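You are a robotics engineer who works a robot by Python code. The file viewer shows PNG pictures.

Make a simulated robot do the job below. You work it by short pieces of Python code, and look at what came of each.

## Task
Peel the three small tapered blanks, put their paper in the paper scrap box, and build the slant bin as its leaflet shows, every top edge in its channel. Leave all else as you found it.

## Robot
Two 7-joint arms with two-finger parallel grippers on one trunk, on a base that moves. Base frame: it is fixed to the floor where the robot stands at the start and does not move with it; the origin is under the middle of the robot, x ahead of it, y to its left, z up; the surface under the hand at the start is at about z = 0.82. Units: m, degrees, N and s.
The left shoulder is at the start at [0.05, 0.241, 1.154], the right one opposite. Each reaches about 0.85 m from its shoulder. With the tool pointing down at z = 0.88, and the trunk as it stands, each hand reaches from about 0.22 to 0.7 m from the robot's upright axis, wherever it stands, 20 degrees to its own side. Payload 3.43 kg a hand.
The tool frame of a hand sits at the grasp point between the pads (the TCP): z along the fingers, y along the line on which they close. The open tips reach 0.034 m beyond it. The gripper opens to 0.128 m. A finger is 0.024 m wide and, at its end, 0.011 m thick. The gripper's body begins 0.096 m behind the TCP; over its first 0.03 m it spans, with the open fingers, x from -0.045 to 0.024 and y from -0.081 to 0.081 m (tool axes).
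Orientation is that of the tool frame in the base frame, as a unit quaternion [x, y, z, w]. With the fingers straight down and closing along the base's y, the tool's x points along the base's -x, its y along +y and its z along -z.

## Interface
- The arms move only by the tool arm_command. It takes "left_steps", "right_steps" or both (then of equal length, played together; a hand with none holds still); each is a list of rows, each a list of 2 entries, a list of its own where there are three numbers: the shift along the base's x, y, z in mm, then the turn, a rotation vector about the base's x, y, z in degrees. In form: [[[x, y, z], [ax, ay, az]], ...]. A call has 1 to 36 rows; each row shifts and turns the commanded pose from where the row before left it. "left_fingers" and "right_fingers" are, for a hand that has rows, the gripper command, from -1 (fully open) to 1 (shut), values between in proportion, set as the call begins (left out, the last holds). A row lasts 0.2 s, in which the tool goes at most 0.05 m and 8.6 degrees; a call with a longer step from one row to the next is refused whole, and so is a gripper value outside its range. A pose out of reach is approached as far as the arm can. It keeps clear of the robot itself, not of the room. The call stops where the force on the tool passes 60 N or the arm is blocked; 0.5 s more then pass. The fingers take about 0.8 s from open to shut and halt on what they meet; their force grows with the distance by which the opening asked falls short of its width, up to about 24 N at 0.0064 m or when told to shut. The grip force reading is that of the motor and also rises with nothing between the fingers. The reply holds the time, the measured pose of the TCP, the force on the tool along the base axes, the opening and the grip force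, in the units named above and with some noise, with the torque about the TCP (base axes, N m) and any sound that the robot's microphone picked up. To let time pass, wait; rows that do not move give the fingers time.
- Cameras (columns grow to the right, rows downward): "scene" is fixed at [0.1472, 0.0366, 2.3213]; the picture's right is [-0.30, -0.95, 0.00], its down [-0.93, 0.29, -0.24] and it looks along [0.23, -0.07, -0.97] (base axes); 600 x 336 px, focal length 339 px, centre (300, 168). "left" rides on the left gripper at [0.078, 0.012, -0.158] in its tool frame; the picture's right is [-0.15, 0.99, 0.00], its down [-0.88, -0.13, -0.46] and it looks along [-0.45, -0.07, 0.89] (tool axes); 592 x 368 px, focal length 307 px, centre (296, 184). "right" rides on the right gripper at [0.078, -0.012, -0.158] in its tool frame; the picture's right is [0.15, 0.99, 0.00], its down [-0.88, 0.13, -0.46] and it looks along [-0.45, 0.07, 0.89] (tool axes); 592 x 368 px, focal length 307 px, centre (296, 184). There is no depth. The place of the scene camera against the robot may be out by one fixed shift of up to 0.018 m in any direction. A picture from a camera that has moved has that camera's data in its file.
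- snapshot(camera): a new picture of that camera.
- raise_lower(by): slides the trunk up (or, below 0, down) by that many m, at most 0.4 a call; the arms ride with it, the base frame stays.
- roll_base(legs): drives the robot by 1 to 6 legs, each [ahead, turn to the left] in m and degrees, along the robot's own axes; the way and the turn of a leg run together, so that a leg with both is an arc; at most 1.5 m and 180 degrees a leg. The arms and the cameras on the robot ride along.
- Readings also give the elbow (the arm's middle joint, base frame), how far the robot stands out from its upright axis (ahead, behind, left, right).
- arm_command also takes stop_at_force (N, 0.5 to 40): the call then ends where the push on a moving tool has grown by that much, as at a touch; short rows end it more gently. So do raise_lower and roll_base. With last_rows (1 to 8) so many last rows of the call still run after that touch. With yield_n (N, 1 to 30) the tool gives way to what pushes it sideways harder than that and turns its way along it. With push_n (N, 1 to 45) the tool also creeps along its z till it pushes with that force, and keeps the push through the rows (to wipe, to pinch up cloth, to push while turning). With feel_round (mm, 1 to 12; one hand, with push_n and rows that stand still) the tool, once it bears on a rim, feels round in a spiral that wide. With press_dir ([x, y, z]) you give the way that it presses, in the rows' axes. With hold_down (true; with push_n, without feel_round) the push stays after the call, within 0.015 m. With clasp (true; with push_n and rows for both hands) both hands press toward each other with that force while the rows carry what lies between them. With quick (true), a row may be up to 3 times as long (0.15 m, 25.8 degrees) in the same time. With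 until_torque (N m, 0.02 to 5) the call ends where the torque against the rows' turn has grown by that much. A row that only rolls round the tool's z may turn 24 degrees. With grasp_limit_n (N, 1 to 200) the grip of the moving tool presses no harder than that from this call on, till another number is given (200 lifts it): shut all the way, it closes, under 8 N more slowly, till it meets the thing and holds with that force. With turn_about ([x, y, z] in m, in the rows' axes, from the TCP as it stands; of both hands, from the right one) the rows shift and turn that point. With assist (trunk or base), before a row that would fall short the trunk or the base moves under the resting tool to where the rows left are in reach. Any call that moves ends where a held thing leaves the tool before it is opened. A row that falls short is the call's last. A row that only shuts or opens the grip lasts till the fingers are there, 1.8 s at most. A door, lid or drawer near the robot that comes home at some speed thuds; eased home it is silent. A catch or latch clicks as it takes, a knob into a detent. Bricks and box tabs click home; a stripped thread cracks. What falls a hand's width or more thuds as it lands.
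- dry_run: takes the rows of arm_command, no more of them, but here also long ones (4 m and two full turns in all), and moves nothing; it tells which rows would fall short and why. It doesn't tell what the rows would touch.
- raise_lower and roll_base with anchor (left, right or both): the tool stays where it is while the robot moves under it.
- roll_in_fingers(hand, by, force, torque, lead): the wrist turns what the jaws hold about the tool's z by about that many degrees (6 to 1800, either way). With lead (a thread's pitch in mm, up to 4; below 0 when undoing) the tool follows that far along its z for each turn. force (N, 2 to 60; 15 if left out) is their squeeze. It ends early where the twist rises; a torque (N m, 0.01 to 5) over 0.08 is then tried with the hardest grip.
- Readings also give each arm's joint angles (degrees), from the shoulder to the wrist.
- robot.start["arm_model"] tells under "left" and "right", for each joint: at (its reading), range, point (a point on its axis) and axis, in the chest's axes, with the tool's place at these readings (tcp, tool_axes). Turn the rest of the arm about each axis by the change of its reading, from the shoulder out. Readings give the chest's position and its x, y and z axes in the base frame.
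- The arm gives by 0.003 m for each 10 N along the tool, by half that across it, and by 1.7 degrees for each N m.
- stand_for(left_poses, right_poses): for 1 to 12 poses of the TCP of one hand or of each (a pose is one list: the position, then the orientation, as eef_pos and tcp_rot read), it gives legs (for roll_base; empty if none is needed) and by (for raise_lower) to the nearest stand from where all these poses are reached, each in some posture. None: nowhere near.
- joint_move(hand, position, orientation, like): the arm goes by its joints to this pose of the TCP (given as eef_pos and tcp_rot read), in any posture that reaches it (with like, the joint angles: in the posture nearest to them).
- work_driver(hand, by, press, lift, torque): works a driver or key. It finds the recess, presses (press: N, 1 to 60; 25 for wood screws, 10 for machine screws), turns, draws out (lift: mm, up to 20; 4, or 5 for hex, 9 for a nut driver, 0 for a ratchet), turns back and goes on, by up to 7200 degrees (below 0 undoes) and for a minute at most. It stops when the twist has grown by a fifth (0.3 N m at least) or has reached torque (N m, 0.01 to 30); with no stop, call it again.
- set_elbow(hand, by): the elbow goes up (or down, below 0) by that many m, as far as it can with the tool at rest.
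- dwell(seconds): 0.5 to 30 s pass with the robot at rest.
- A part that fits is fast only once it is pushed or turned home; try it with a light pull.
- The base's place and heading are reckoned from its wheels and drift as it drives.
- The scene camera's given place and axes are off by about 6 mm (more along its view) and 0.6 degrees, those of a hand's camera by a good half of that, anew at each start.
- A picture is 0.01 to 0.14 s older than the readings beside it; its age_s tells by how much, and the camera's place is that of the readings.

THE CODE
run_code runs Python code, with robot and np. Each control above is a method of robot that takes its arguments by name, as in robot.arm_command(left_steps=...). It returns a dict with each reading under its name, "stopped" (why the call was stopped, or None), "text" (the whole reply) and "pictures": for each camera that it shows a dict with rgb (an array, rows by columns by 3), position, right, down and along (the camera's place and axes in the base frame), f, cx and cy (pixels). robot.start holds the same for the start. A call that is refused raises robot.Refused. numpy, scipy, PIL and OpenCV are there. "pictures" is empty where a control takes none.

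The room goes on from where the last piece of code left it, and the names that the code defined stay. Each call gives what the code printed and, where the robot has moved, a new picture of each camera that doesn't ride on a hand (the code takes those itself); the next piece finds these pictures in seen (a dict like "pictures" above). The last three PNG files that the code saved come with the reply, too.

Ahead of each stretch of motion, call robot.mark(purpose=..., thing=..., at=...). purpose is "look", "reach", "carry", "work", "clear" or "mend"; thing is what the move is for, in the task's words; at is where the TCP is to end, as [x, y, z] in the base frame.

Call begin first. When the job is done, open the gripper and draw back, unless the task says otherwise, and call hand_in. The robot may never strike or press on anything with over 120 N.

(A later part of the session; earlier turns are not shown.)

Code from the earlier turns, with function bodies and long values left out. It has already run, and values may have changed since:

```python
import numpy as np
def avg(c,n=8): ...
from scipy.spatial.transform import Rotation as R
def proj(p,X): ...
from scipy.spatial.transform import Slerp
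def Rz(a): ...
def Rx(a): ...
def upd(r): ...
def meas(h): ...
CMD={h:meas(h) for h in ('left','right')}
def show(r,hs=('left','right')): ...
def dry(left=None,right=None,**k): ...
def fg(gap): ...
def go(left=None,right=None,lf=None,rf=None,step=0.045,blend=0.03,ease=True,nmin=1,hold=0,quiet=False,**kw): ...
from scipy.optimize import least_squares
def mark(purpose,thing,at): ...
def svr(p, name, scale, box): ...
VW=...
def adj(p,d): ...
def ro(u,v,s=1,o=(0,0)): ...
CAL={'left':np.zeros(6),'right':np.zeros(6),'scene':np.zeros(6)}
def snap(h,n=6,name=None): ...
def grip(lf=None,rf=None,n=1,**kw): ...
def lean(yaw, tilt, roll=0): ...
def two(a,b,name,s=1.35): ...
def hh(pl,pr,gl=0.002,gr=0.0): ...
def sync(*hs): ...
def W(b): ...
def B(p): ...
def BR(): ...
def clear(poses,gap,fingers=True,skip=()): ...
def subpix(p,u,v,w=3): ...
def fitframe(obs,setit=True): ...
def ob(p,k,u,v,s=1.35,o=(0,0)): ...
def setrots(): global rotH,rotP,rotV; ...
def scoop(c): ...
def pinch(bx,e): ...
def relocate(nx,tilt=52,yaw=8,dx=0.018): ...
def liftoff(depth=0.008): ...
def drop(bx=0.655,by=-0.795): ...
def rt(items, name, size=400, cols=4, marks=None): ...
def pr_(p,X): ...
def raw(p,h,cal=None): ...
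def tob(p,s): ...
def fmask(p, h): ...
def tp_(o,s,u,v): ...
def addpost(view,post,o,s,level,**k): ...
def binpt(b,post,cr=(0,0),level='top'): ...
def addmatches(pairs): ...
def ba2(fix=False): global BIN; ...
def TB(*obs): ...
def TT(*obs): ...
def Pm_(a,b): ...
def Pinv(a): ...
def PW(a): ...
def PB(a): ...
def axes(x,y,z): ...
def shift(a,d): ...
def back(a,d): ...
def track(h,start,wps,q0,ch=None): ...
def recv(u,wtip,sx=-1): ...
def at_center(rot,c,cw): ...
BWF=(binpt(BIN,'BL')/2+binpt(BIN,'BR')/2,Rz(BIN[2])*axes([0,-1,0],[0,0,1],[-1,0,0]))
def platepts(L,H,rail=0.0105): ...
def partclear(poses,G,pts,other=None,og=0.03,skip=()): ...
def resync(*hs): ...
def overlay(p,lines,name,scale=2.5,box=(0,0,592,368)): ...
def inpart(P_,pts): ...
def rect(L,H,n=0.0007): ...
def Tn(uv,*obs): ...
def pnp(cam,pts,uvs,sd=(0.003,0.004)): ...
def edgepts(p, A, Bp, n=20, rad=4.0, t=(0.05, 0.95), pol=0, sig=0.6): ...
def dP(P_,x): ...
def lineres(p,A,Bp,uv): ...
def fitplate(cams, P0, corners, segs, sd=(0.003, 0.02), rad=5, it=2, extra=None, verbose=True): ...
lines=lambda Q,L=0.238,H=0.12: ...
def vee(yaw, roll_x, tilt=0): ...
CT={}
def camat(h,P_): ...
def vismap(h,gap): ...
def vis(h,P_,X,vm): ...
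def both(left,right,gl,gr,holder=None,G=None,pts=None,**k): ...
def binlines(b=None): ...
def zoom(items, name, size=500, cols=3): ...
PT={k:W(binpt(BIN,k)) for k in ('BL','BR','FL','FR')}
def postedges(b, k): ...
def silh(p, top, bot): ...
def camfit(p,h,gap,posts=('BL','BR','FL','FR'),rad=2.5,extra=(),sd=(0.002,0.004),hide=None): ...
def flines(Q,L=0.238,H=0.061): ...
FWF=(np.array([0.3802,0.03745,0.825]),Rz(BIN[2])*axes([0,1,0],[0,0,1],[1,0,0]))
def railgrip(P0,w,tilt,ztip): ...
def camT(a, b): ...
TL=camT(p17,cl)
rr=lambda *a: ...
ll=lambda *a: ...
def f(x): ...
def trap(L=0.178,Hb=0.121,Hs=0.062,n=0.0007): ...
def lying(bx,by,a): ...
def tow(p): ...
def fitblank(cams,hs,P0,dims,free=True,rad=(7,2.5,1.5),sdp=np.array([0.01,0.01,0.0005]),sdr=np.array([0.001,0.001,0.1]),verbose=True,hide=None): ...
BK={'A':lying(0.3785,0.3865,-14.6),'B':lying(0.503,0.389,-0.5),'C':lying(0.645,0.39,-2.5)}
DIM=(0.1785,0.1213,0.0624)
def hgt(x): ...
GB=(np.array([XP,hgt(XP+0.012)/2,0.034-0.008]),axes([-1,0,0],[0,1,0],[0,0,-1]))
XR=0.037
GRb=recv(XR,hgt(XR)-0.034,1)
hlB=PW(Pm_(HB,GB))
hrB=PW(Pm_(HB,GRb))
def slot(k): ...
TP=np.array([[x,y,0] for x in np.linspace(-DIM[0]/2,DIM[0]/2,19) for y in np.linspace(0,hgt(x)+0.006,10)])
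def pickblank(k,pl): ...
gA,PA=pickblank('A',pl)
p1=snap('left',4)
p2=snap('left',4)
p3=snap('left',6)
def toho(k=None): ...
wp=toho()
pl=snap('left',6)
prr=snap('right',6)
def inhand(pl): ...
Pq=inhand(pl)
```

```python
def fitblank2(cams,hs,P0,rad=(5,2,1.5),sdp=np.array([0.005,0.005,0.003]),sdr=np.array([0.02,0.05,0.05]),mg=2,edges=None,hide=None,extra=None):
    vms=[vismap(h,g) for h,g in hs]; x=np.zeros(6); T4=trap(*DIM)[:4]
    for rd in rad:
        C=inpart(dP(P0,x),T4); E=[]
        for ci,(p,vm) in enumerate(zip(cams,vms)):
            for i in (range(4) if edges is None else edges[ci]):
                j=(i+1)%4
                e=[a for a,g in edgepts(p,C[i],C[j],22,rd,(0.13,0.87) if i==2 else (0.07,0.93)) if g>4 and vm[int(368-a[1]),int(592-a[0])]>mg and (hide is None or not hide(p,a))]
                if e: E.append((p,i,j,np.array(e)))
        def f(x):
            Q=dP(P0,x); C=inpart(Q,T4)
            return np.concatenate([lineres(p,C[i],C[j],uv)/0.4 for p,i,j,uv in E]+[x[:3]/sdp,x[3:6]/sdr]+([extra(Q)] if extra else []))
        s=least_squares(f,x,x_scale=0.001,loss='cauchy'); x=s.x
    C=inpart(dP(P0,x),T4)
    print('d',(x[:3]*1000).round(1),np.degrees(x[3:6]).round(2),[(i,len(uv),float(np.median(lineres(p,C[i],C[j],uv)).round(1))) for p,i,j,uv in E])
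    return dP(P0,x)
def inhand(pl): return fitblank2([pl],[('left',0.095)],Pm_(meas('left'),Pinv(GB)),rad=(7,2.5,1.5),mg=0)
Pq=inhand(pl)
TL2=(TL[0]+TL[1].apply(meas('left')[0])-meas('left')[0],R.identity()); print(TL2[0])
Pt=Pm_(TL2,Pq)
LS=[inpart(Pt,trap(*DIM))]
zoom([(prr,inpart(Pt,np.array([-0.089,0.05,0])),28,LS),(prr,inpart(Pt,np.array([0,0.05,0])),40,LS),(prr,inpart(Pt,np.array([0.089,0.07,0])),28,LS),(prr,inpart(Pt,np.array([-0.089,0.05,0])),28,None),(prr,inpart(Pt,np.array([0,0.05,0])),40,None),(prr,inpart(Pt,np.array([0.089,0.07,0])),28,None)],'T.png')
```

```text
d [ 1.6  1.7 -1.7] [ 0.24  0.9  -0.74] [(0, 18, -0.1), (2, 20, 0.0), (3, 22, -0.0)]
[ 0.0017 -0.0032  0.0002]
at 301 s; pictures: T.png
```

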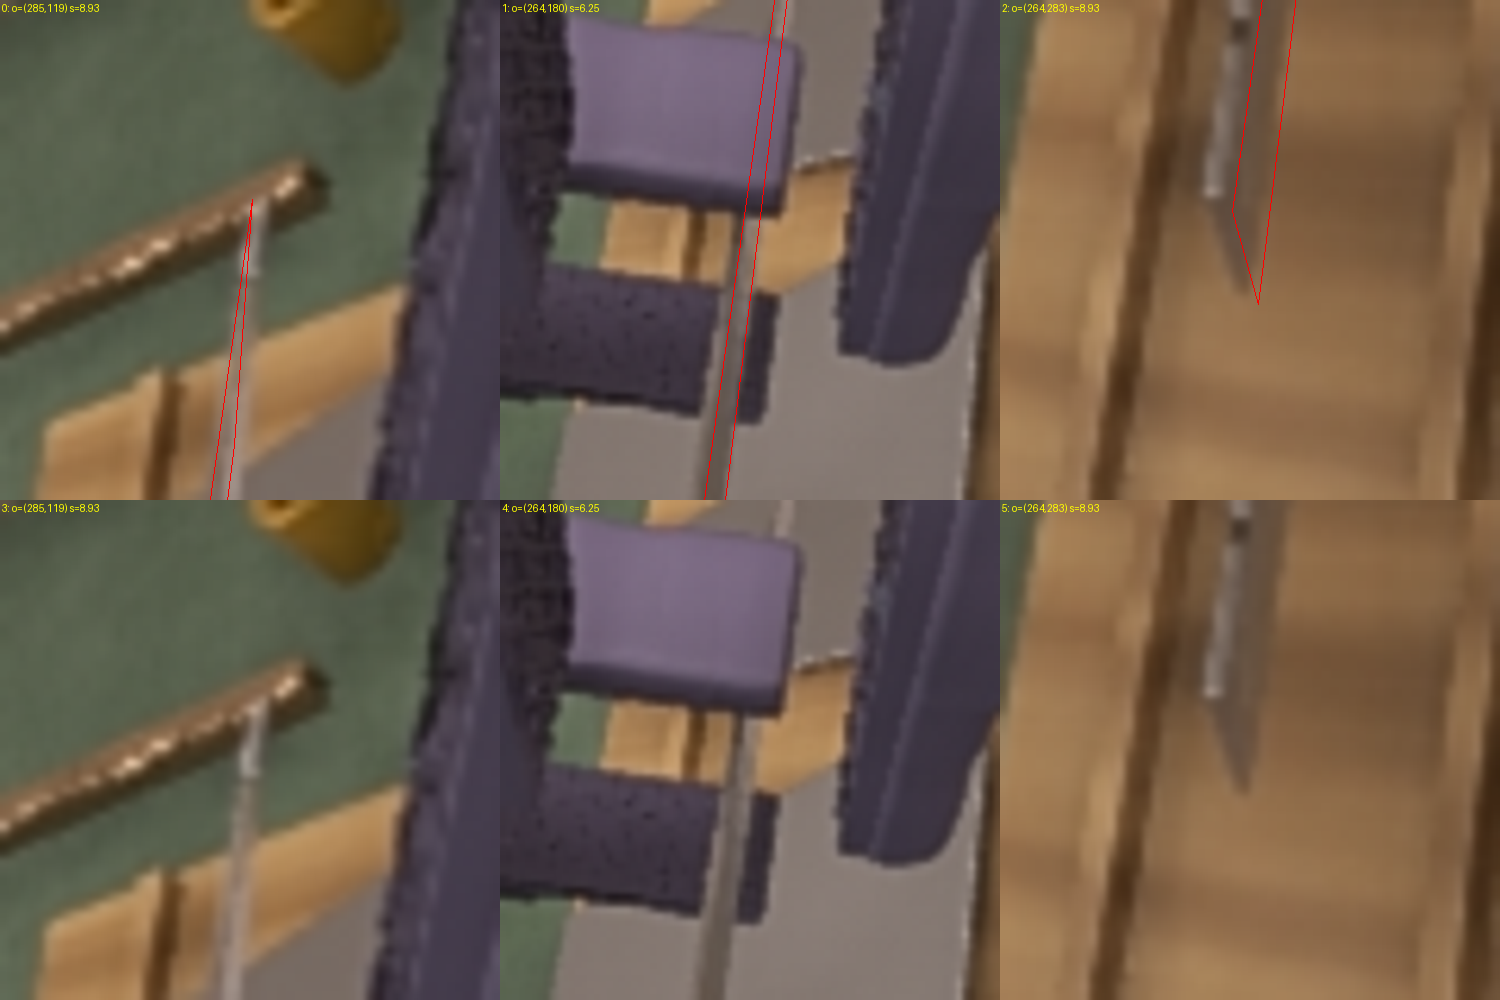

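```python
def shiftcam(p,d): q=dict(p); q['position']=p['position']+d; return q
T0=trap(*DIM,n=0)
pts=[(T0[2],ro(213,196,8.93,(264,283))),(T0[3],ro(259,203,8.93,(285,119)))]
ex=lambda Q:np.concatenate([(proj(prr,inpart(Q,X))-uv)/[0.3,1.0] for X,uv in pts])
Pt=fitblank2([shiftcam(pl,TL2[0])],[('left',0.095)],Pm_(TL2,Pm_(meas('left'),Pinv(GB))),rad=(7,2.5,1.5),mg=0,extra=ex,sdr=np.array([0.005,0.02,0.05])); print(ex(Pt))
hr2=Pm_(Pt,GRb); print(B(hr2[0]),B(hrB[0]),hh(Pm_(TL2,meas('left')),hr2,0.095,0.03))
mark('reach','tapered blank',hr2[0])
r=go(right=[back(hr2,0.055),hr2],step=0.025,hold=1)
prr=snap('right',6); pl=snap('left',6)
overlay(prr,[inpart(Pt,trap(*DIM))],'R.png',4,(170,70,430,368)); svr(pl,'L.png',2.5,(0,0,592,368))
```

```text
d [ 1.6  1.6 -1.5] [ 0.76  0.32 -0.73] [(0, 18, -0.1), (2, 19, 0.0), (3, 22, 0.0)]
[-0.0947 -1.3983  0.0323  0.2619]
[0.4616 0.1409 1.0857] [0.463  0.1454 1.0846] 0.014
t 302.3 stopped: None
right [0.44, 0.1991, 1.0844] [-0.055, 0.925, 0.377, -0.011] F [-0.4, -0.1, 0.3] T [0.02, -0.01, -0.01] gap 0.0295 gf 0.0 q [101.2, 45.2, -82.2, 121.0, -66.5, 55.7, -103.5]
right joints allow a turn about the tool's z of: [340.0, -70.0]
at 302 s; pictures: scene, R.png, L.png
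```

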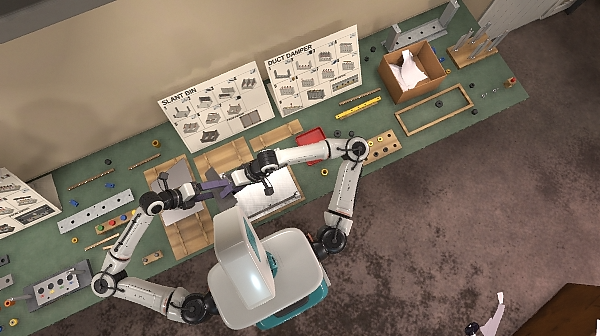

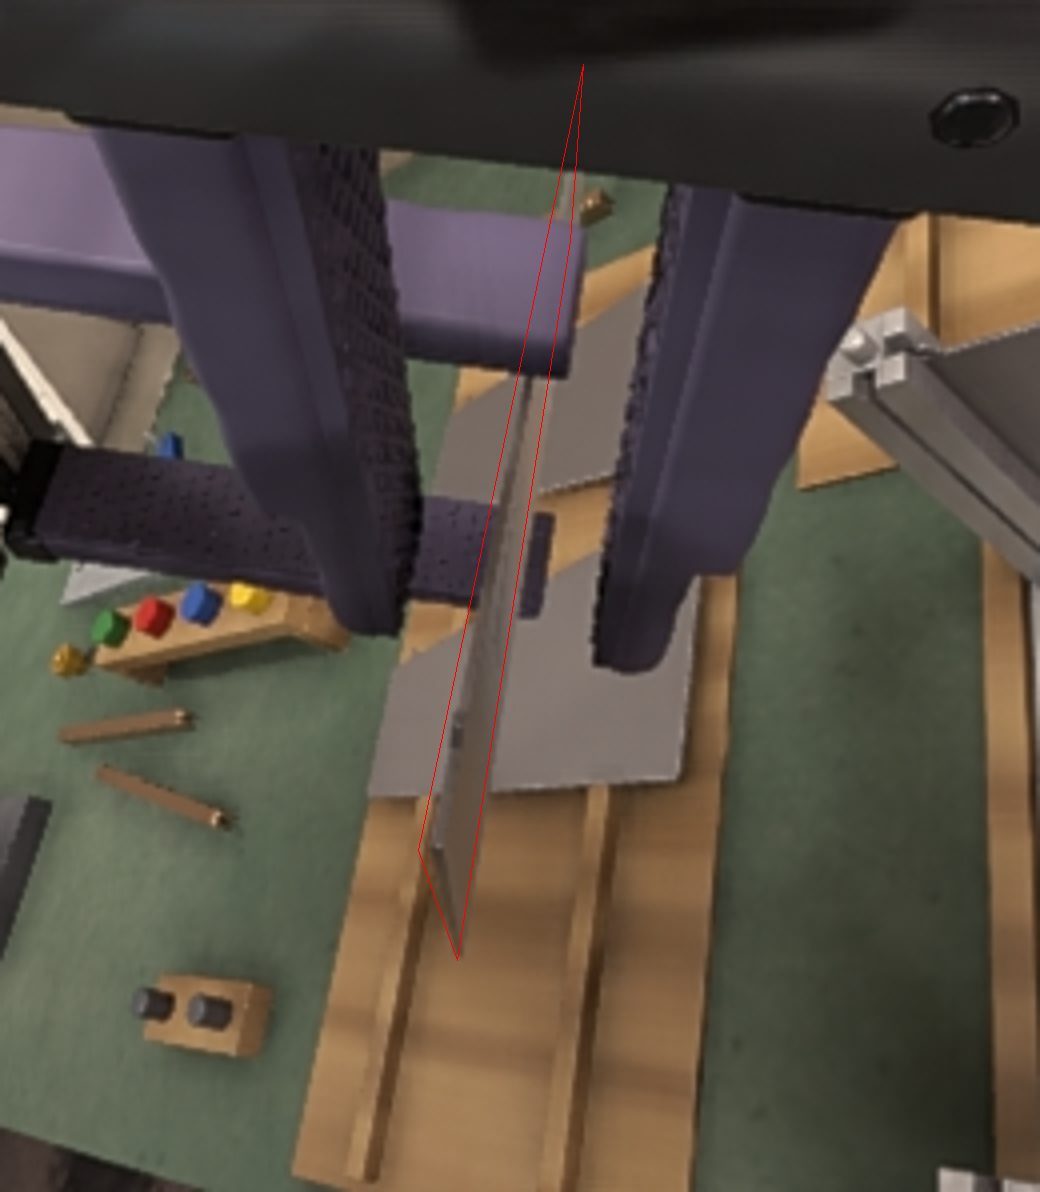

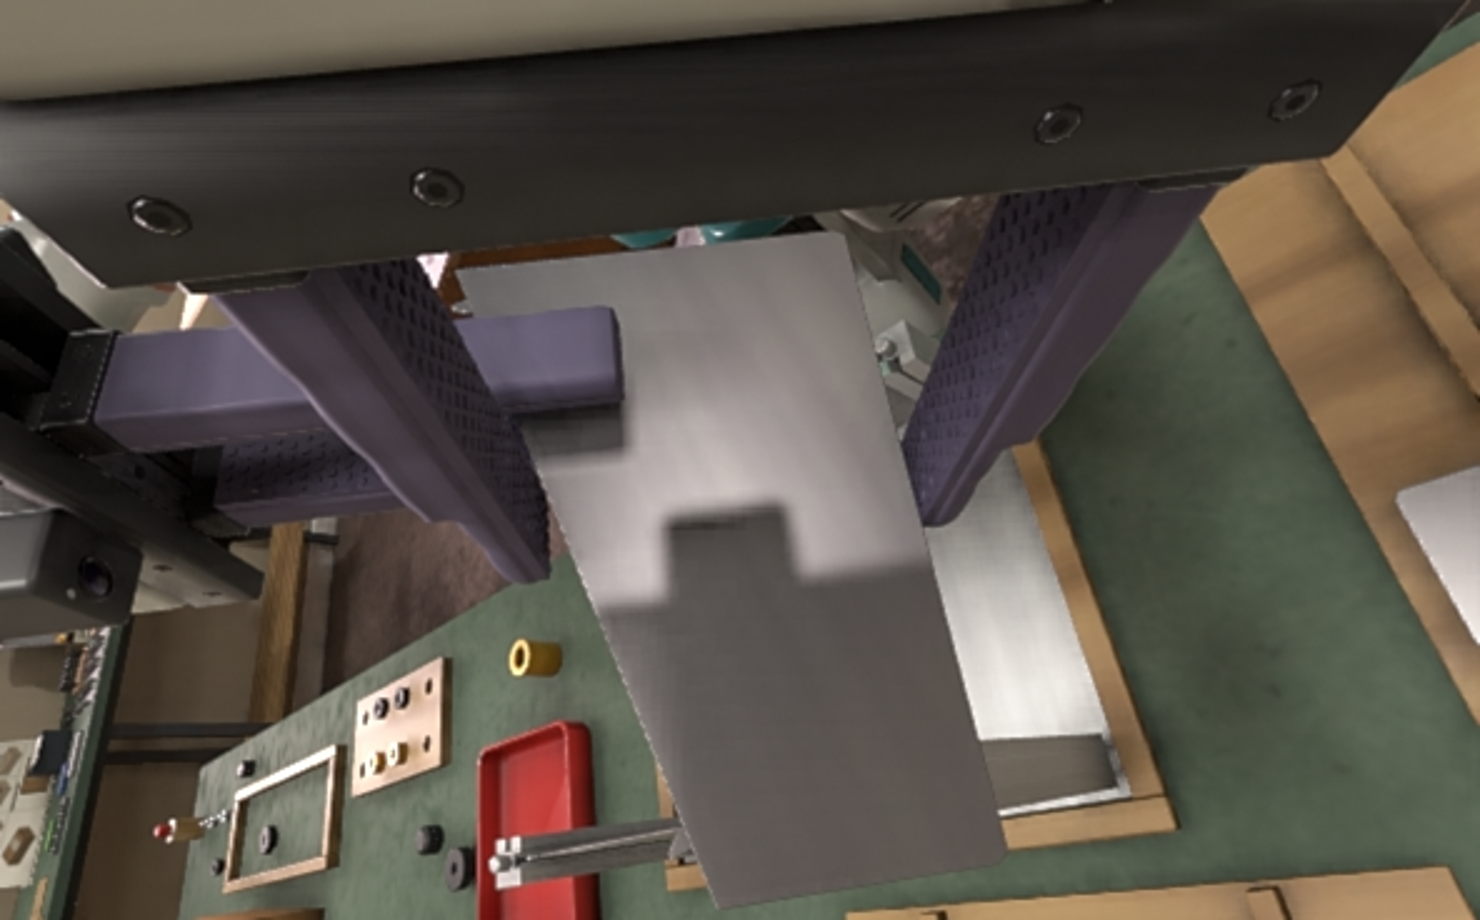

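```python
def take():
    r=grip(rf=1,n=1); show(r,['left']); assert r['right_finger_gap']<0.003
    b1=back(CMD['left'],0.045); mark('clear','tapered blank',b1[0])
    r=grip(lf=fg(0.114),n=1,quiet=True) if False else upd(robot.arm_command(left_steps=[[[0,0,0],[0,0,0]]],left_fingers=fg(0.114)))
    r=go(left=[b1],step=0.03,hold=1); show(r,['right'])
    return snap('left',6),snap('right',6)
pl,prr=take()
Pq=Pm_(meas('right'),Pinv(GRb))
overlay(shiftcam(pl,TL2[0]),[inpart(Pq,trap(*DIM))],'L.png'); overlay(prr,[inpart(Pq,trap(*DIM))],'R.png',8,(230,200,350,340))
```

```text
t 303.1 stopped: None
right [0.4411, 0.1996, 1.0868] [-0.053, 0.924, 0.378, -0.012] F [0.0, -0.7, 0.5] T [0.09, 0.04, -0.04] gap 0.0008 gf 23.9 q [101.2, 45.3, -82.1, 121.0, -66.5, 55.7, -103.5]
right joints allow a turn about the tool's z of: [340.0, -70.0]
t 303.1 stopped: None
left [0.4706, 0.2652, 1.0634] [0.921, 0.053, 0.026, 0.385] F [-0.1, 0.6, -2.5] T [-0.01, -0.03, 0.05] gap 0.0953 gf 23.6 q [84.3, 51.7, -68.3, 114.0, 115.4, -67.0, -120.1]
right joints allow a turn about the tool's z of: [340.0, -70.0]
t 304.8 stopped: None
left [0.4677, 0.2953, 1.0972] [0.921, 0.053, 0.026, 0.385] F [0.6, -0.5, 0.3] T [-0.02, 0.0, 0.0] gap 0.1145 gf 0.0 q [86.3, 55.1, -64.4, 111.9, 120.6, -72.8, -122.5]
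left joints allow a turn about the tool's z of: [50.0, -330.0]
t 304.8 stopped: None
right [0.4405, 0.1996, 1.0847] [-0.054, 0.925, 0.375, -0.013] F [-1.0, 0.4, -0.2] T [-0.09, 0.04, 0.01] gap 0.0008 gf 24.3 q [101.3, 45.1, -82.2, 120.9, -66.5, 55.9, -103.5]
left joints allow a turn about the tool's z of: [50.0, -330.0]
at 305 s; pictures: scene, L.png, R.png
```

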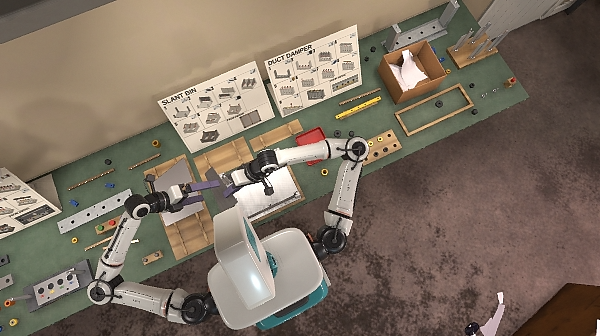

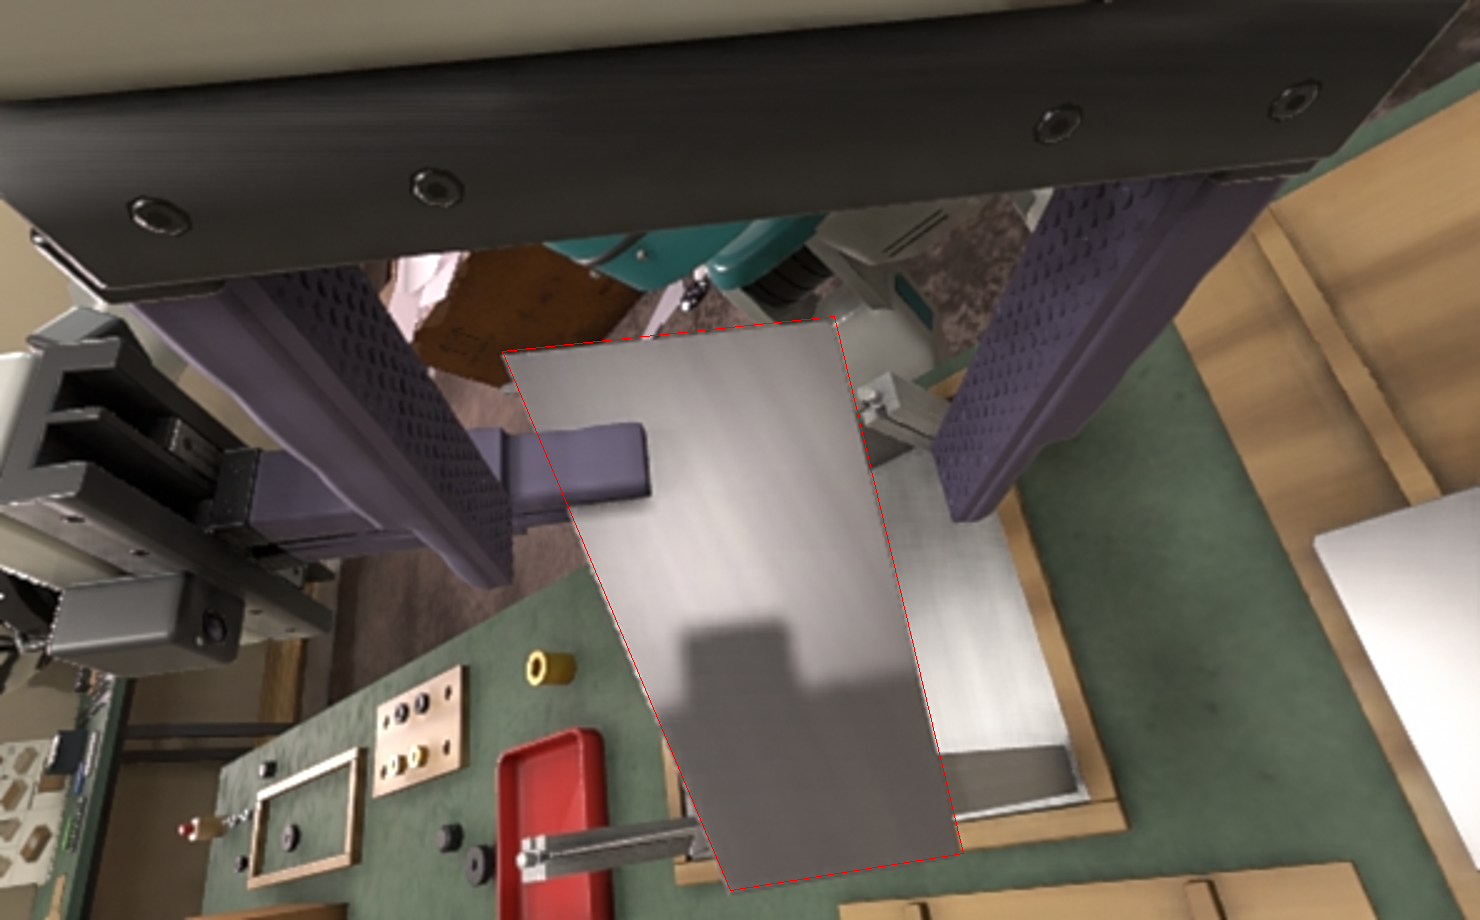

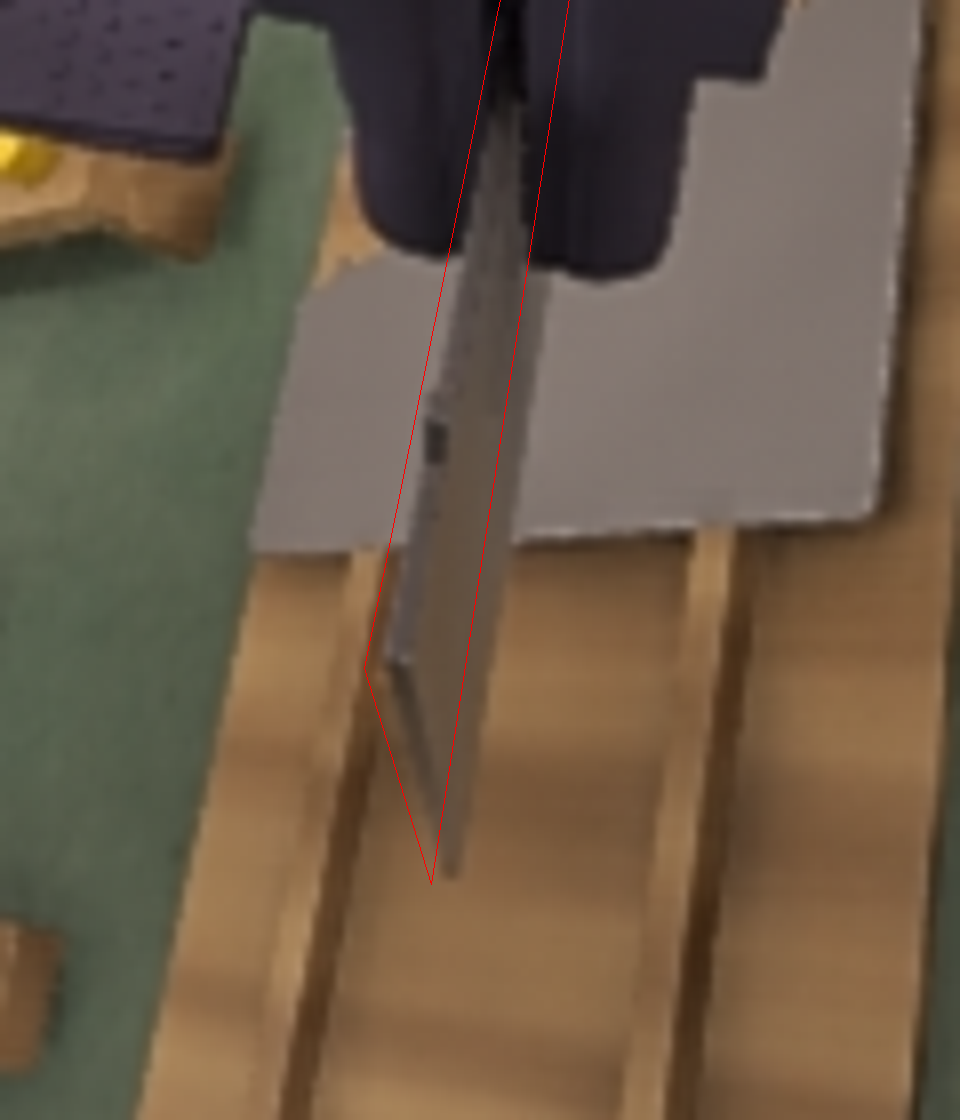

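```python
MA={}
def snap(h,n=6,name=None):
    rs=[robot.snapshot(camera=h) for i in range(n)]
    for hh_ in ('left','right'):
        MA[hh_]=(np.mean([r[hh_+'_eef_pos'] for r in rs],0),R.from_quat([r[hh_+'_tcp_rot'] for r in rs]).mean())
    ps=[r['pictures'][h] for r in rs]; p=dict(ps[-1]); p['rgb']=np.clip(np.mean([q['rgb'].astype(float) for q in ps],0),0,255).astype(np.uint8)
    for k in ('position','right','down','along'): p[k]=np.mean([q[k] for q in ps],0)
    if name: VW[name]=(h,p)
    return adj(p,CAL[h])
rs=[robot.snapshot(camera='right') for i in range(5)]
print([r['right_eef_pos'] for r in rs],[r['pictures']['right']['position'] for r in rs])
for h in ('left','right'):
    p0=snap(h,12); m=MA[h]; q={k:p0[k] for k in ('f','cx','cy')}
    q['position']=m[1].inv().apply(p0['position']-m[0])
    for k in ('right','down','along'): q[k]=m[1].inv().apply(p0[k])
    print(h,q['position'],CT[h]['position'],q['along'],CT[h]['along']); CT[h]=q
```

```text
Traceback (most recent call last):
  File "code145", line 12, in <module>
    print([r['right_eef_pos'] for r in rs],[r['pictures']['right']['position'] for r in rs])
           ~^^^^^^^^^^^^^^^^^
KeyError: 'right_eef_pos'
at 305 s; pictures: none, as the robot has not moved
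```

```python
print(rs[0].keys(), rs[0]['text'][:600]); print([r['pictures']['right']['position'] for r in rs]); print([r['pictures']['right']['along'] for r in rs]); print(meas('right')[0])
def nomcam(h):
    s=1 if h=='left' else -1
    M=np.array([[-0.15*s,0.99,0.0],[-0.88,-0.13*s,-0.46],[-0.45,-0.07*s,0.89]]).T; U,_,Vt=np.linalg.svd(M)
    return np.array([0.078,0.012*s,-0.158]),U@Vt
for h in ('left','right'):
    # camera in tool frame from the start's data
    p=robot.start['pictures'][h]; P_=np.array(robot.start[h+'_eef_pos']); Rq=R.from_quat(robot.start[h+'_tcp_rot'])
    print(h,Rq.inv().apply(p['position']-P_),Rq.inv().apply([p['right'],p['down'],p['along']]))
    p=robot.snapshot(camera=h)['pictures'][h]; P_,Rq=meas(h)
    print(h,Rq.inv().apply(p['position']-P_),Rq.inv().apply([p['right'],p['down'],p['along']]))
```

```text
dict_keys(['stopped', 'text', 'taken', 'pictures']) taken
[array([0.3739, 0.073 , 1.1878]), array([0.3739, 0.073 , 1.1878]), array([0.3739, 0.073 , 1.1878]), array([0.3739, 0.073 , 1.1878]), array([0.3739, 0.073 , 1.1878])]
[array([ 0.3859,  0.7127, -0.5858]), array([ 0.3859,  0.7127, -0.5858]), array([ 0.3859,  0.7127, -0.5858]), array([ 0.3859,  0.7127, -0.5858]), array([ 0.3859,  0.7127, -0.5858])]
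[0.4405 0.1996 1.0847]
left [ 0.0781  0.012  -0.1585] [[-0.1468  0.9892 -0.002 ]
 [-0.8805 -0.1317 -0.4551]
 [-0.4505 -0.0651  0.8903]]
left [ 0.0766  0.0119 -0.1584] [[-0.147   0.9891  0.001 ]
 [-0.8808 -0.1305 -0.4553]
 [-0.4502 -0.0677  0.8904]]
right [ 0.0786 -0.0124 -0.1577] [[ 0.1455  0.9893 -0.002 ]
 [-0.8813  0.1287 -0.4547]
 [-0.4496  0.068   0.8906]]
right [ 0.0784 -0.0125 -0.1575] [[ 0.1466  0.9892  0.0015]
 [-0.88    0.131  -0.4568]
 [-0.4521  0.0657  0.8896]]
at 305 s; pictures: none, as the robot has not moved
```

```python
def snap(h,n=6,name=None):
    p=avg(h,n)
    if name: VW[name]=(h,p)
    return adj(p,CAL[h])
for h in ('left','right'):
    s=1 if h=='left' else -1
    M=np.array([[-0.1467*s,0.9892,0.0],[-0.8805,-0.1306*s,-0.4557],[-0.4508,-0.0669*s,0.8901]])
    CT[h]=adj(dict(position=np.array([0.078,0.012*s,-0.158]),right=M[0],down=M[1],along=M[2],f=pl['f'],cx=pl['cx'],cy=pl['cy']),CAL[h])
print(CAL)
def toolcam(h,p): q=dict(CT[h]); q['rgb']=p['rgb']; return q
def handof(h,p):
    T=camT(CT[h],p); return T
tr=toolcam('right',prr)
Pi=Pinv(GRb)
overlay(tr,[inpart(Pi,trap(*DIM)),inpart(Pi,trap(*DIM,n=-0.0007))],'R.png',8,(230,200,350,340))
Pl=fitblank2([shiftcam(pl,TL2[0])],[('left',0.114)],Pq,rad=(4,2,1.5),mg=3)
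```

```text
{'left': array([-0.0016, -0.0015,  0.0003,  0.0029, -0.0044, -0.0004]), 'right': array([ 0.0008,  0.0035,  0.002 , -0.0072, -0.002 , -0.0021]), 'scene': array([-0., -0., -0., -0., -0., -0.])}
d [-1.   0.5 -0.5] [0.39 0.39 0.23] [(0, 22, -0.1), (1, 22, -0.0), (2, 16, -0.1), (3, 22, 0.0)]
at 305 s; pictures: R.png
```

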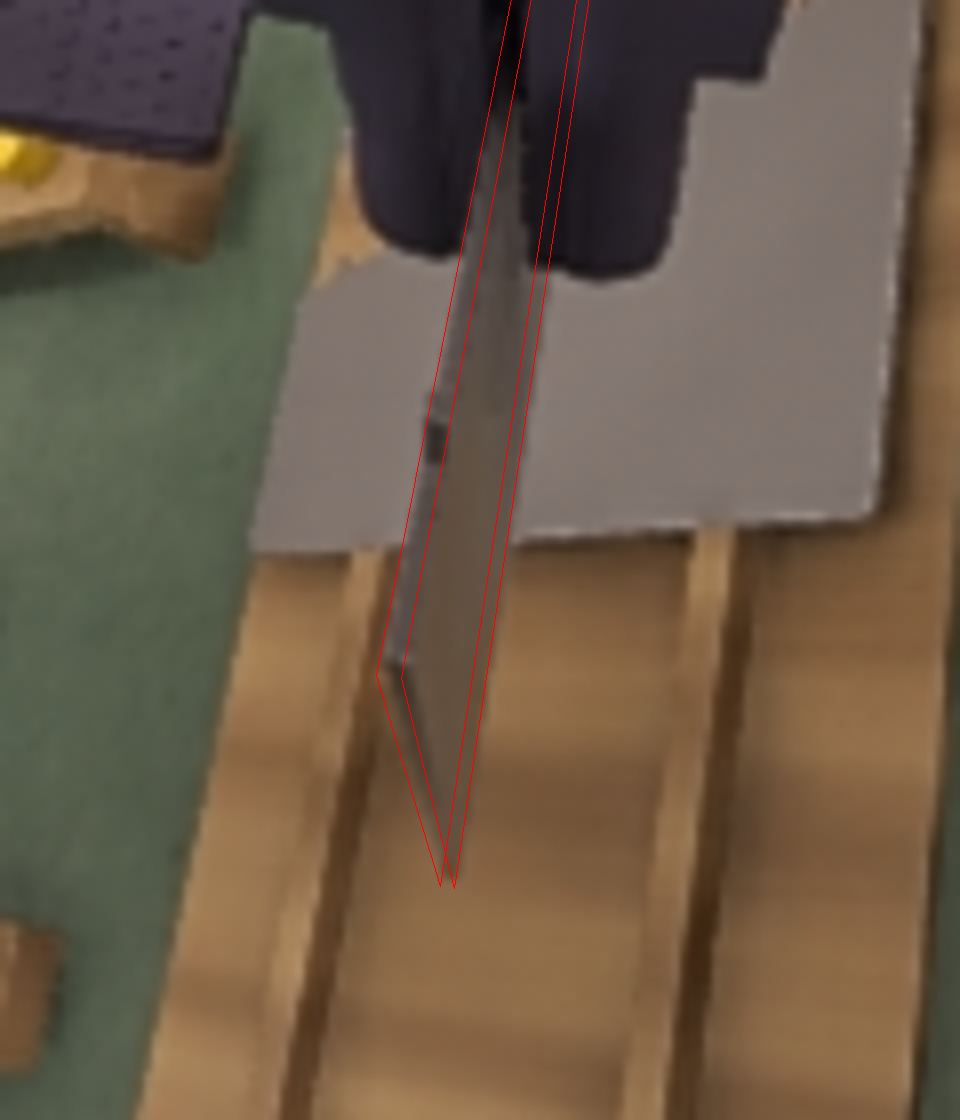

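```python
def toslot(k,G,nxt,hz=0.147):
    f_=PW(Pm_(slot(k),G)); hv=shift(f_,[0,0,hz]); c=CMD['right']
    m2=(0.5*hv[0]+0.5*c[0]+[0,0,0.03],BR()*Rx(15)*lean(-90,0)); m3=(hv[0]*0.95+0.05*c[0]+[0,0,0.02],BR()*lean(-170,0))
    wl=None
    if nxt:
        g=PW(Pm_(BK[nxt],GB)); cl_=CMD['left']
        wl=[(0.45*cl_[0]+0.55*g[0]+[0,0,0.085],Slerp([0,1],R.concatenate([cl_[1],g[1]]))(0.6)),shift(g,[0,0,0.1]),shift(g,[0,0,0.05])]
    return wl,[m2,m3,hv],f_
G1=recv(XR+0.0008,hgt(XR)-0.034-0.0003,1)
wl,wr,f1=toslot('R',G1,'B')
both(wl,wr,0.114,0.0,'right',G1,TP)
dry(left=wl,right=wr+[f1])
```

```text
26 hands [0.029, 0.037, 0.052, 0.063, 0.076, 0.09, 0.105, 0.122, 0.14, 0.159, 0.179, 0.19, 0.199, 0.212, 0.226, 0.235, 0.246, 0.259, 0.275, 0.293, 0.313, 0.323, 0.332, 0.341, 0.349, 0.353]
part-other ['-', '-', '-', '-', '-', '-', '-', '-', '-', '-', '-', '-', '-', '-', '-', '-', '-', '-', '-', '-', '-', '-', '-', '-', '-', '-'] part {'postBL': 0.035, 'postBR': 0.011, 'backwall': 0.016}
left {} right {}
29 every row is in reach
at 305 s; pictures: scene
```

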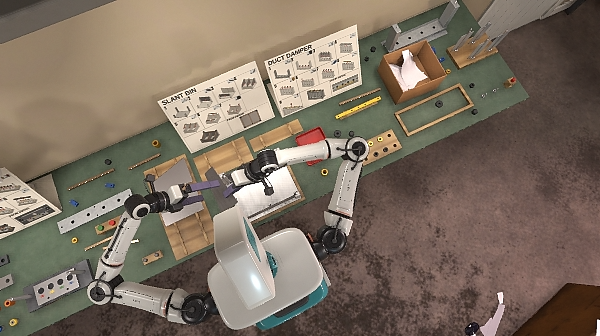

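```python
mark('carry','tapered blank',f1[0])
r=go(left=wl,right=wr,hold=2)
prr=snap('right',8,'R15'); pl=snap('left',6,'L21')
Hh=handof('right',prr); Pq=Pm_(Hh,Pinv(G1))
overlay(prr,[inpart(Pq,trap(*DIM))]+binlines(),'R.png'); overlay(pl,[inpart(PW(BK[k]),trap(*DIM)) for k in 'BC']+binlines(),'L.png')
```

```text
t 310.7 stopped: None
left [0.5021, 0.4559, 0.9078] [0.669, 0.743, 0.003, -0.002] F [-0.4, -0.3, 0.1] T [-0.01, -0.03, 0.01] gap 0.1145 gf 0.1 q [90.4, 50.9, -92.3, 102.7, 89.4, -88.2, -39.8]
right [0.5166, -0.0239, 1.0756] [0.998, 0.055, 0.0, 0.002] F [0.2, -0.3, -2.0] T [0.02, -0.04, -0.04] gap 0.0008 gf 24.0 q [135.3, 46.7, -118.2, 106.7, -60.0, 88.9, 53.5]
left joints allow a turn about the tool's z of: [130.0, -210.0]
right joints allow a turn about the tool's z of: [130.0, -230.0]
at 311 s; pictures: scene, R.png, L.png
```

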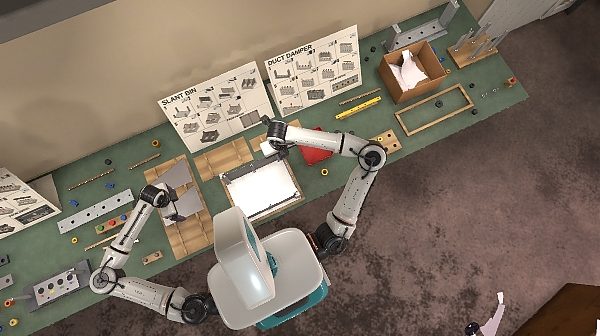

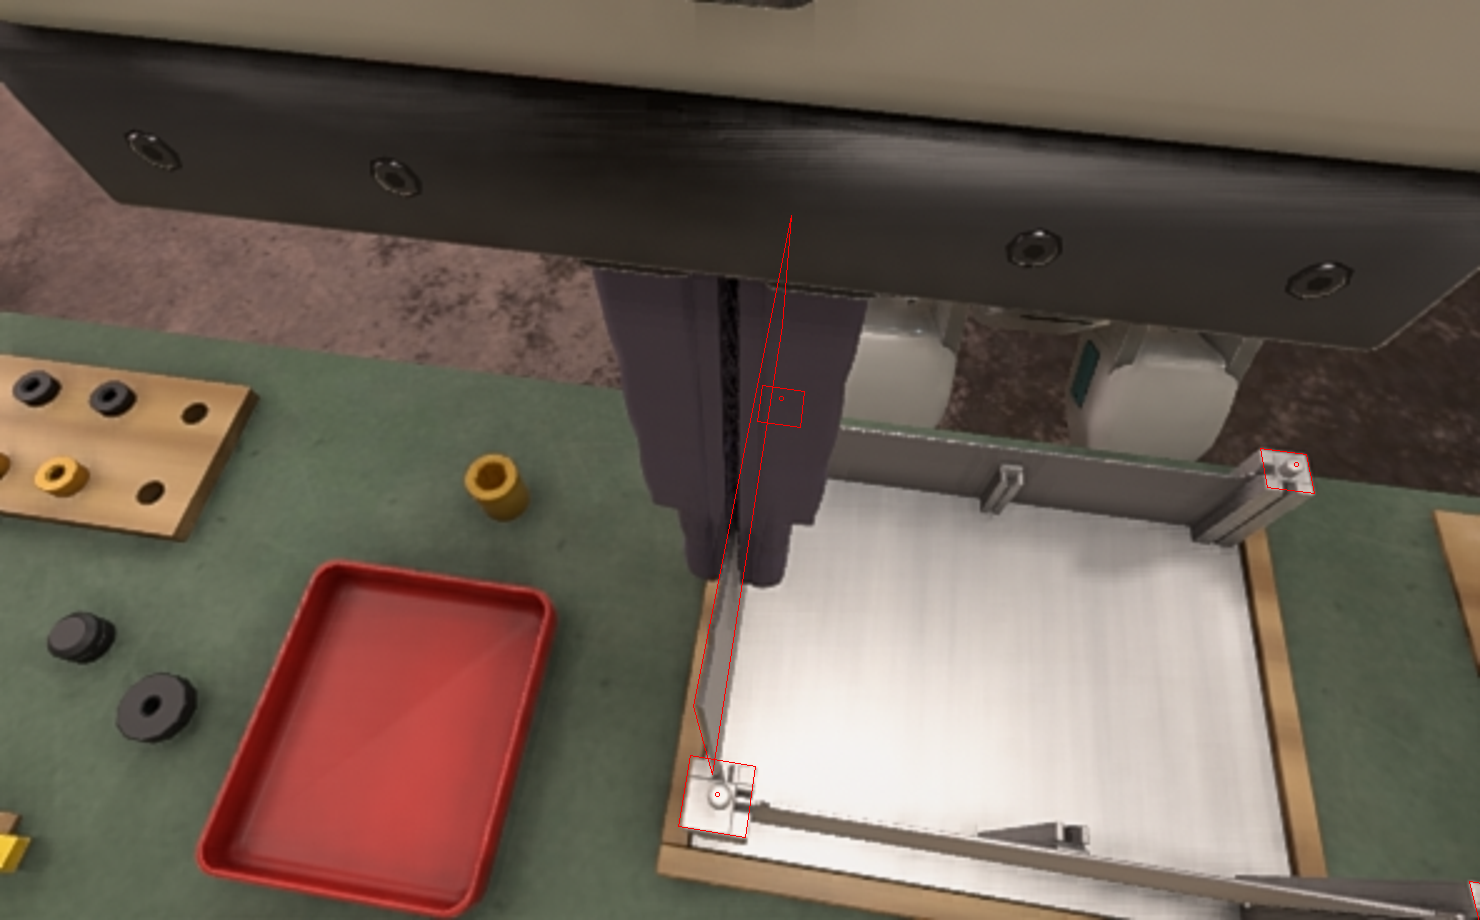

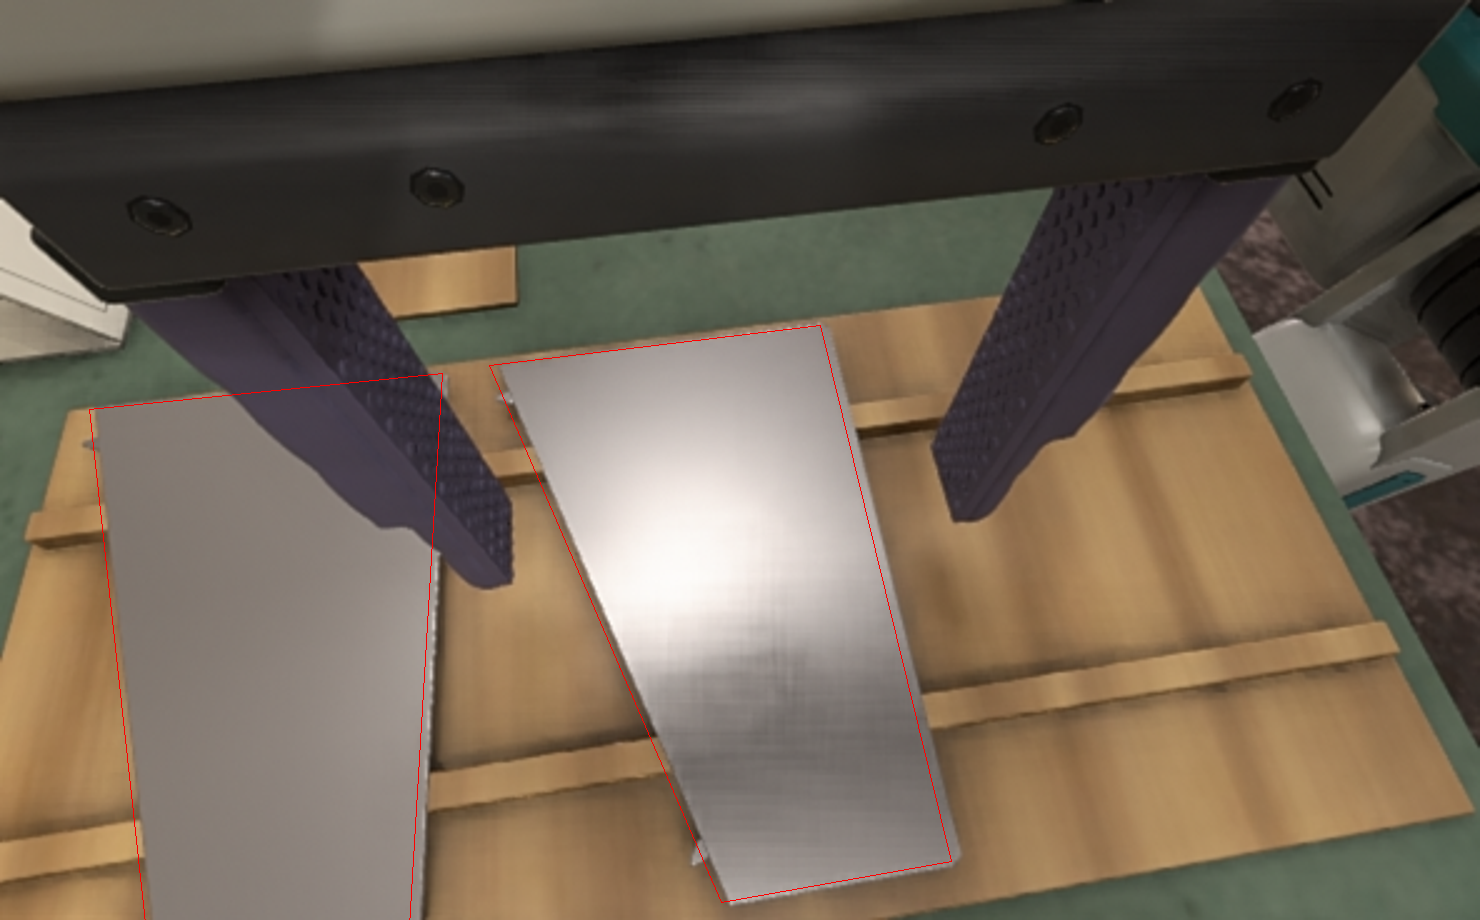

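```python
def wallsegs():
    o=[]
    for P0,H in ((BWF,0.122),(FWF,0.061)):
        P0=PW(P0); o.append((inpart(P0,np.array([-0.1,0,0.0007])),inpart(P0,np.array([0.1,0,0.0007])),12,(0.02,0.98)))
    return o
def slotfix(k,G,prr,posts,lat=0.0003,show_=True,gap=0.001,hide=None):
    cr=camfit(prr,'right',gap,posts=posts,rad=3.0,extra=wallsegs()[1:],hide=hide)
    Hh=handof('right',cr); Pq=Pm_(Hh,Pinv(G)); Pq=shift(Pq,Pq[1].apply([0,0,-lat]))
    E=Pm_(Pinv(PW(slot(k))),Pq); print('blank in slot frame: e,w,n mm',(E[0]*1000).round(1),'rot about e,w,n',np.degrees(E[1].as_rotvec()).round(2))
    print('corners',(inpart(E,T0[:4])*1000).round(1).tolist())
    return cr,Hh,Pq,E
cr,Hh,Pq,E=slotfix('R',G1,prr,('BR','FL'))
LS=[inpart(Pq,trap(*DIM)),inpart(Pq,trap(*DIM,n=-0.0007))]+binlines()
zoom([(cr,PT['BR'],34,LS),(cr,PT['BR'],34,None),(cr,PT['FL'],24,LS)],'T.png')
```

```text
cam shift mm [0.8 0.7 2.4] rot [-0.2   0.19  0.22] n 68 mad px 0.2
blank in slot frame: e,w,n mm [  0.7 147.6   1.6] rot about e,w,n [-0.59  0.01 -0.15]
corners [[-88.5, 147.9, 1.6], [90.0, 147.4, 1.6], [90.3, 268.7, 0.3], [-88.4, 210.2, 1.0]]
at 311 s; pictures: T.png
```

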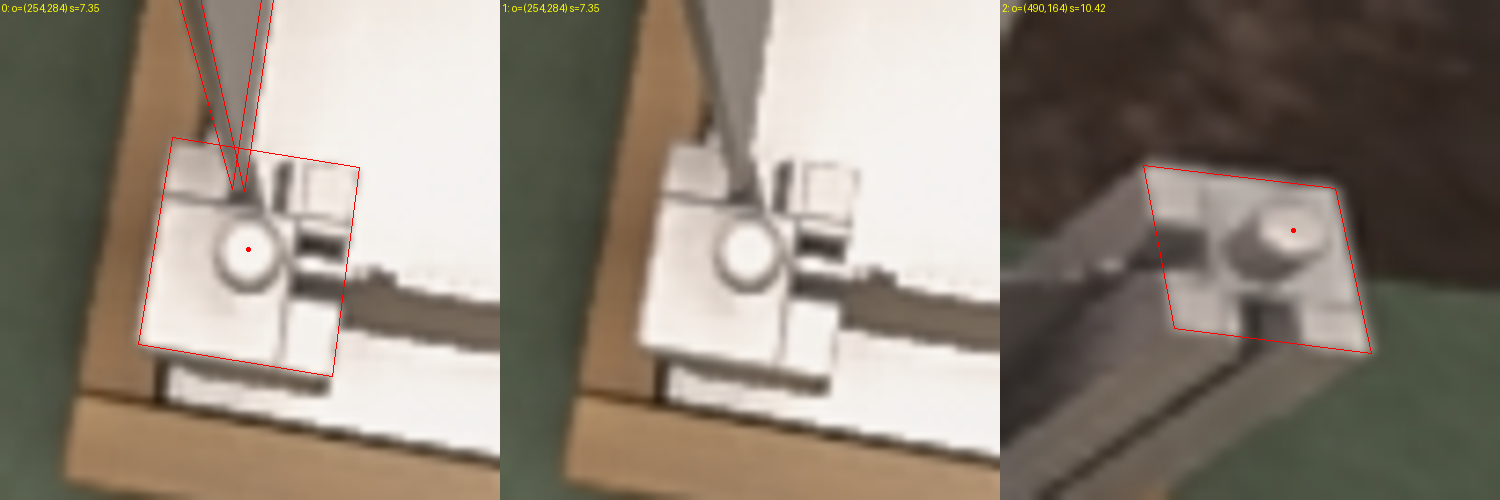

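```python
def corrected(k,Pq,E,fr=0.6):
    S=PW(slot(k)); want=Pm_(S,(np.array([0,E[0][1],0]),R.from_rotvec(E[1].as_rotvec()*(1-fr))))
    D=Pm_(want,Pinv(Pq)); return Pm_(D,CMD['right'])
c=corrected('R',Pq,E); print((c[0]-CMD['right'][0])*1000)
mark('work','tapered blank',f1[0])
r=go(right=[shift(c,[0,0,-0.008]),shift(c,[0,0,-0.095])],step=0.006,blend=0.002,ease=False,stop_at_force=4)
p2=snap('right',6); svr(p2,'R.png',2.5,(0,0,592,368))
```

```text
[-0.9669  0.8636  0.0668]
t 314.7 stopped: stopped in row 15 (right hand): the force on the tool changed by as much as was asked; the commanded pose now lies on the row's line, as far along as the tool got
right [0.5157, -0.0221, 0.9985] [0.998, 0.055, 0.0, -0.002] F [0.0, -0.5, -2.4] T [-0.03, -0.08, 0.01] gap 0.0008 gf 23.9 q [128.7, 48.2, -122.5, 112.7, -67.5, 79.2, 56.5]
right joints allow a turn about the tool's z of: [120.0, -230.0]
stopped in row 15 (right hand): the force on the tool changed by as much as was asked; the commanded pose now lies on the row's line, as far along as the tool got
at 315 s; pictures: scene, R.png
```

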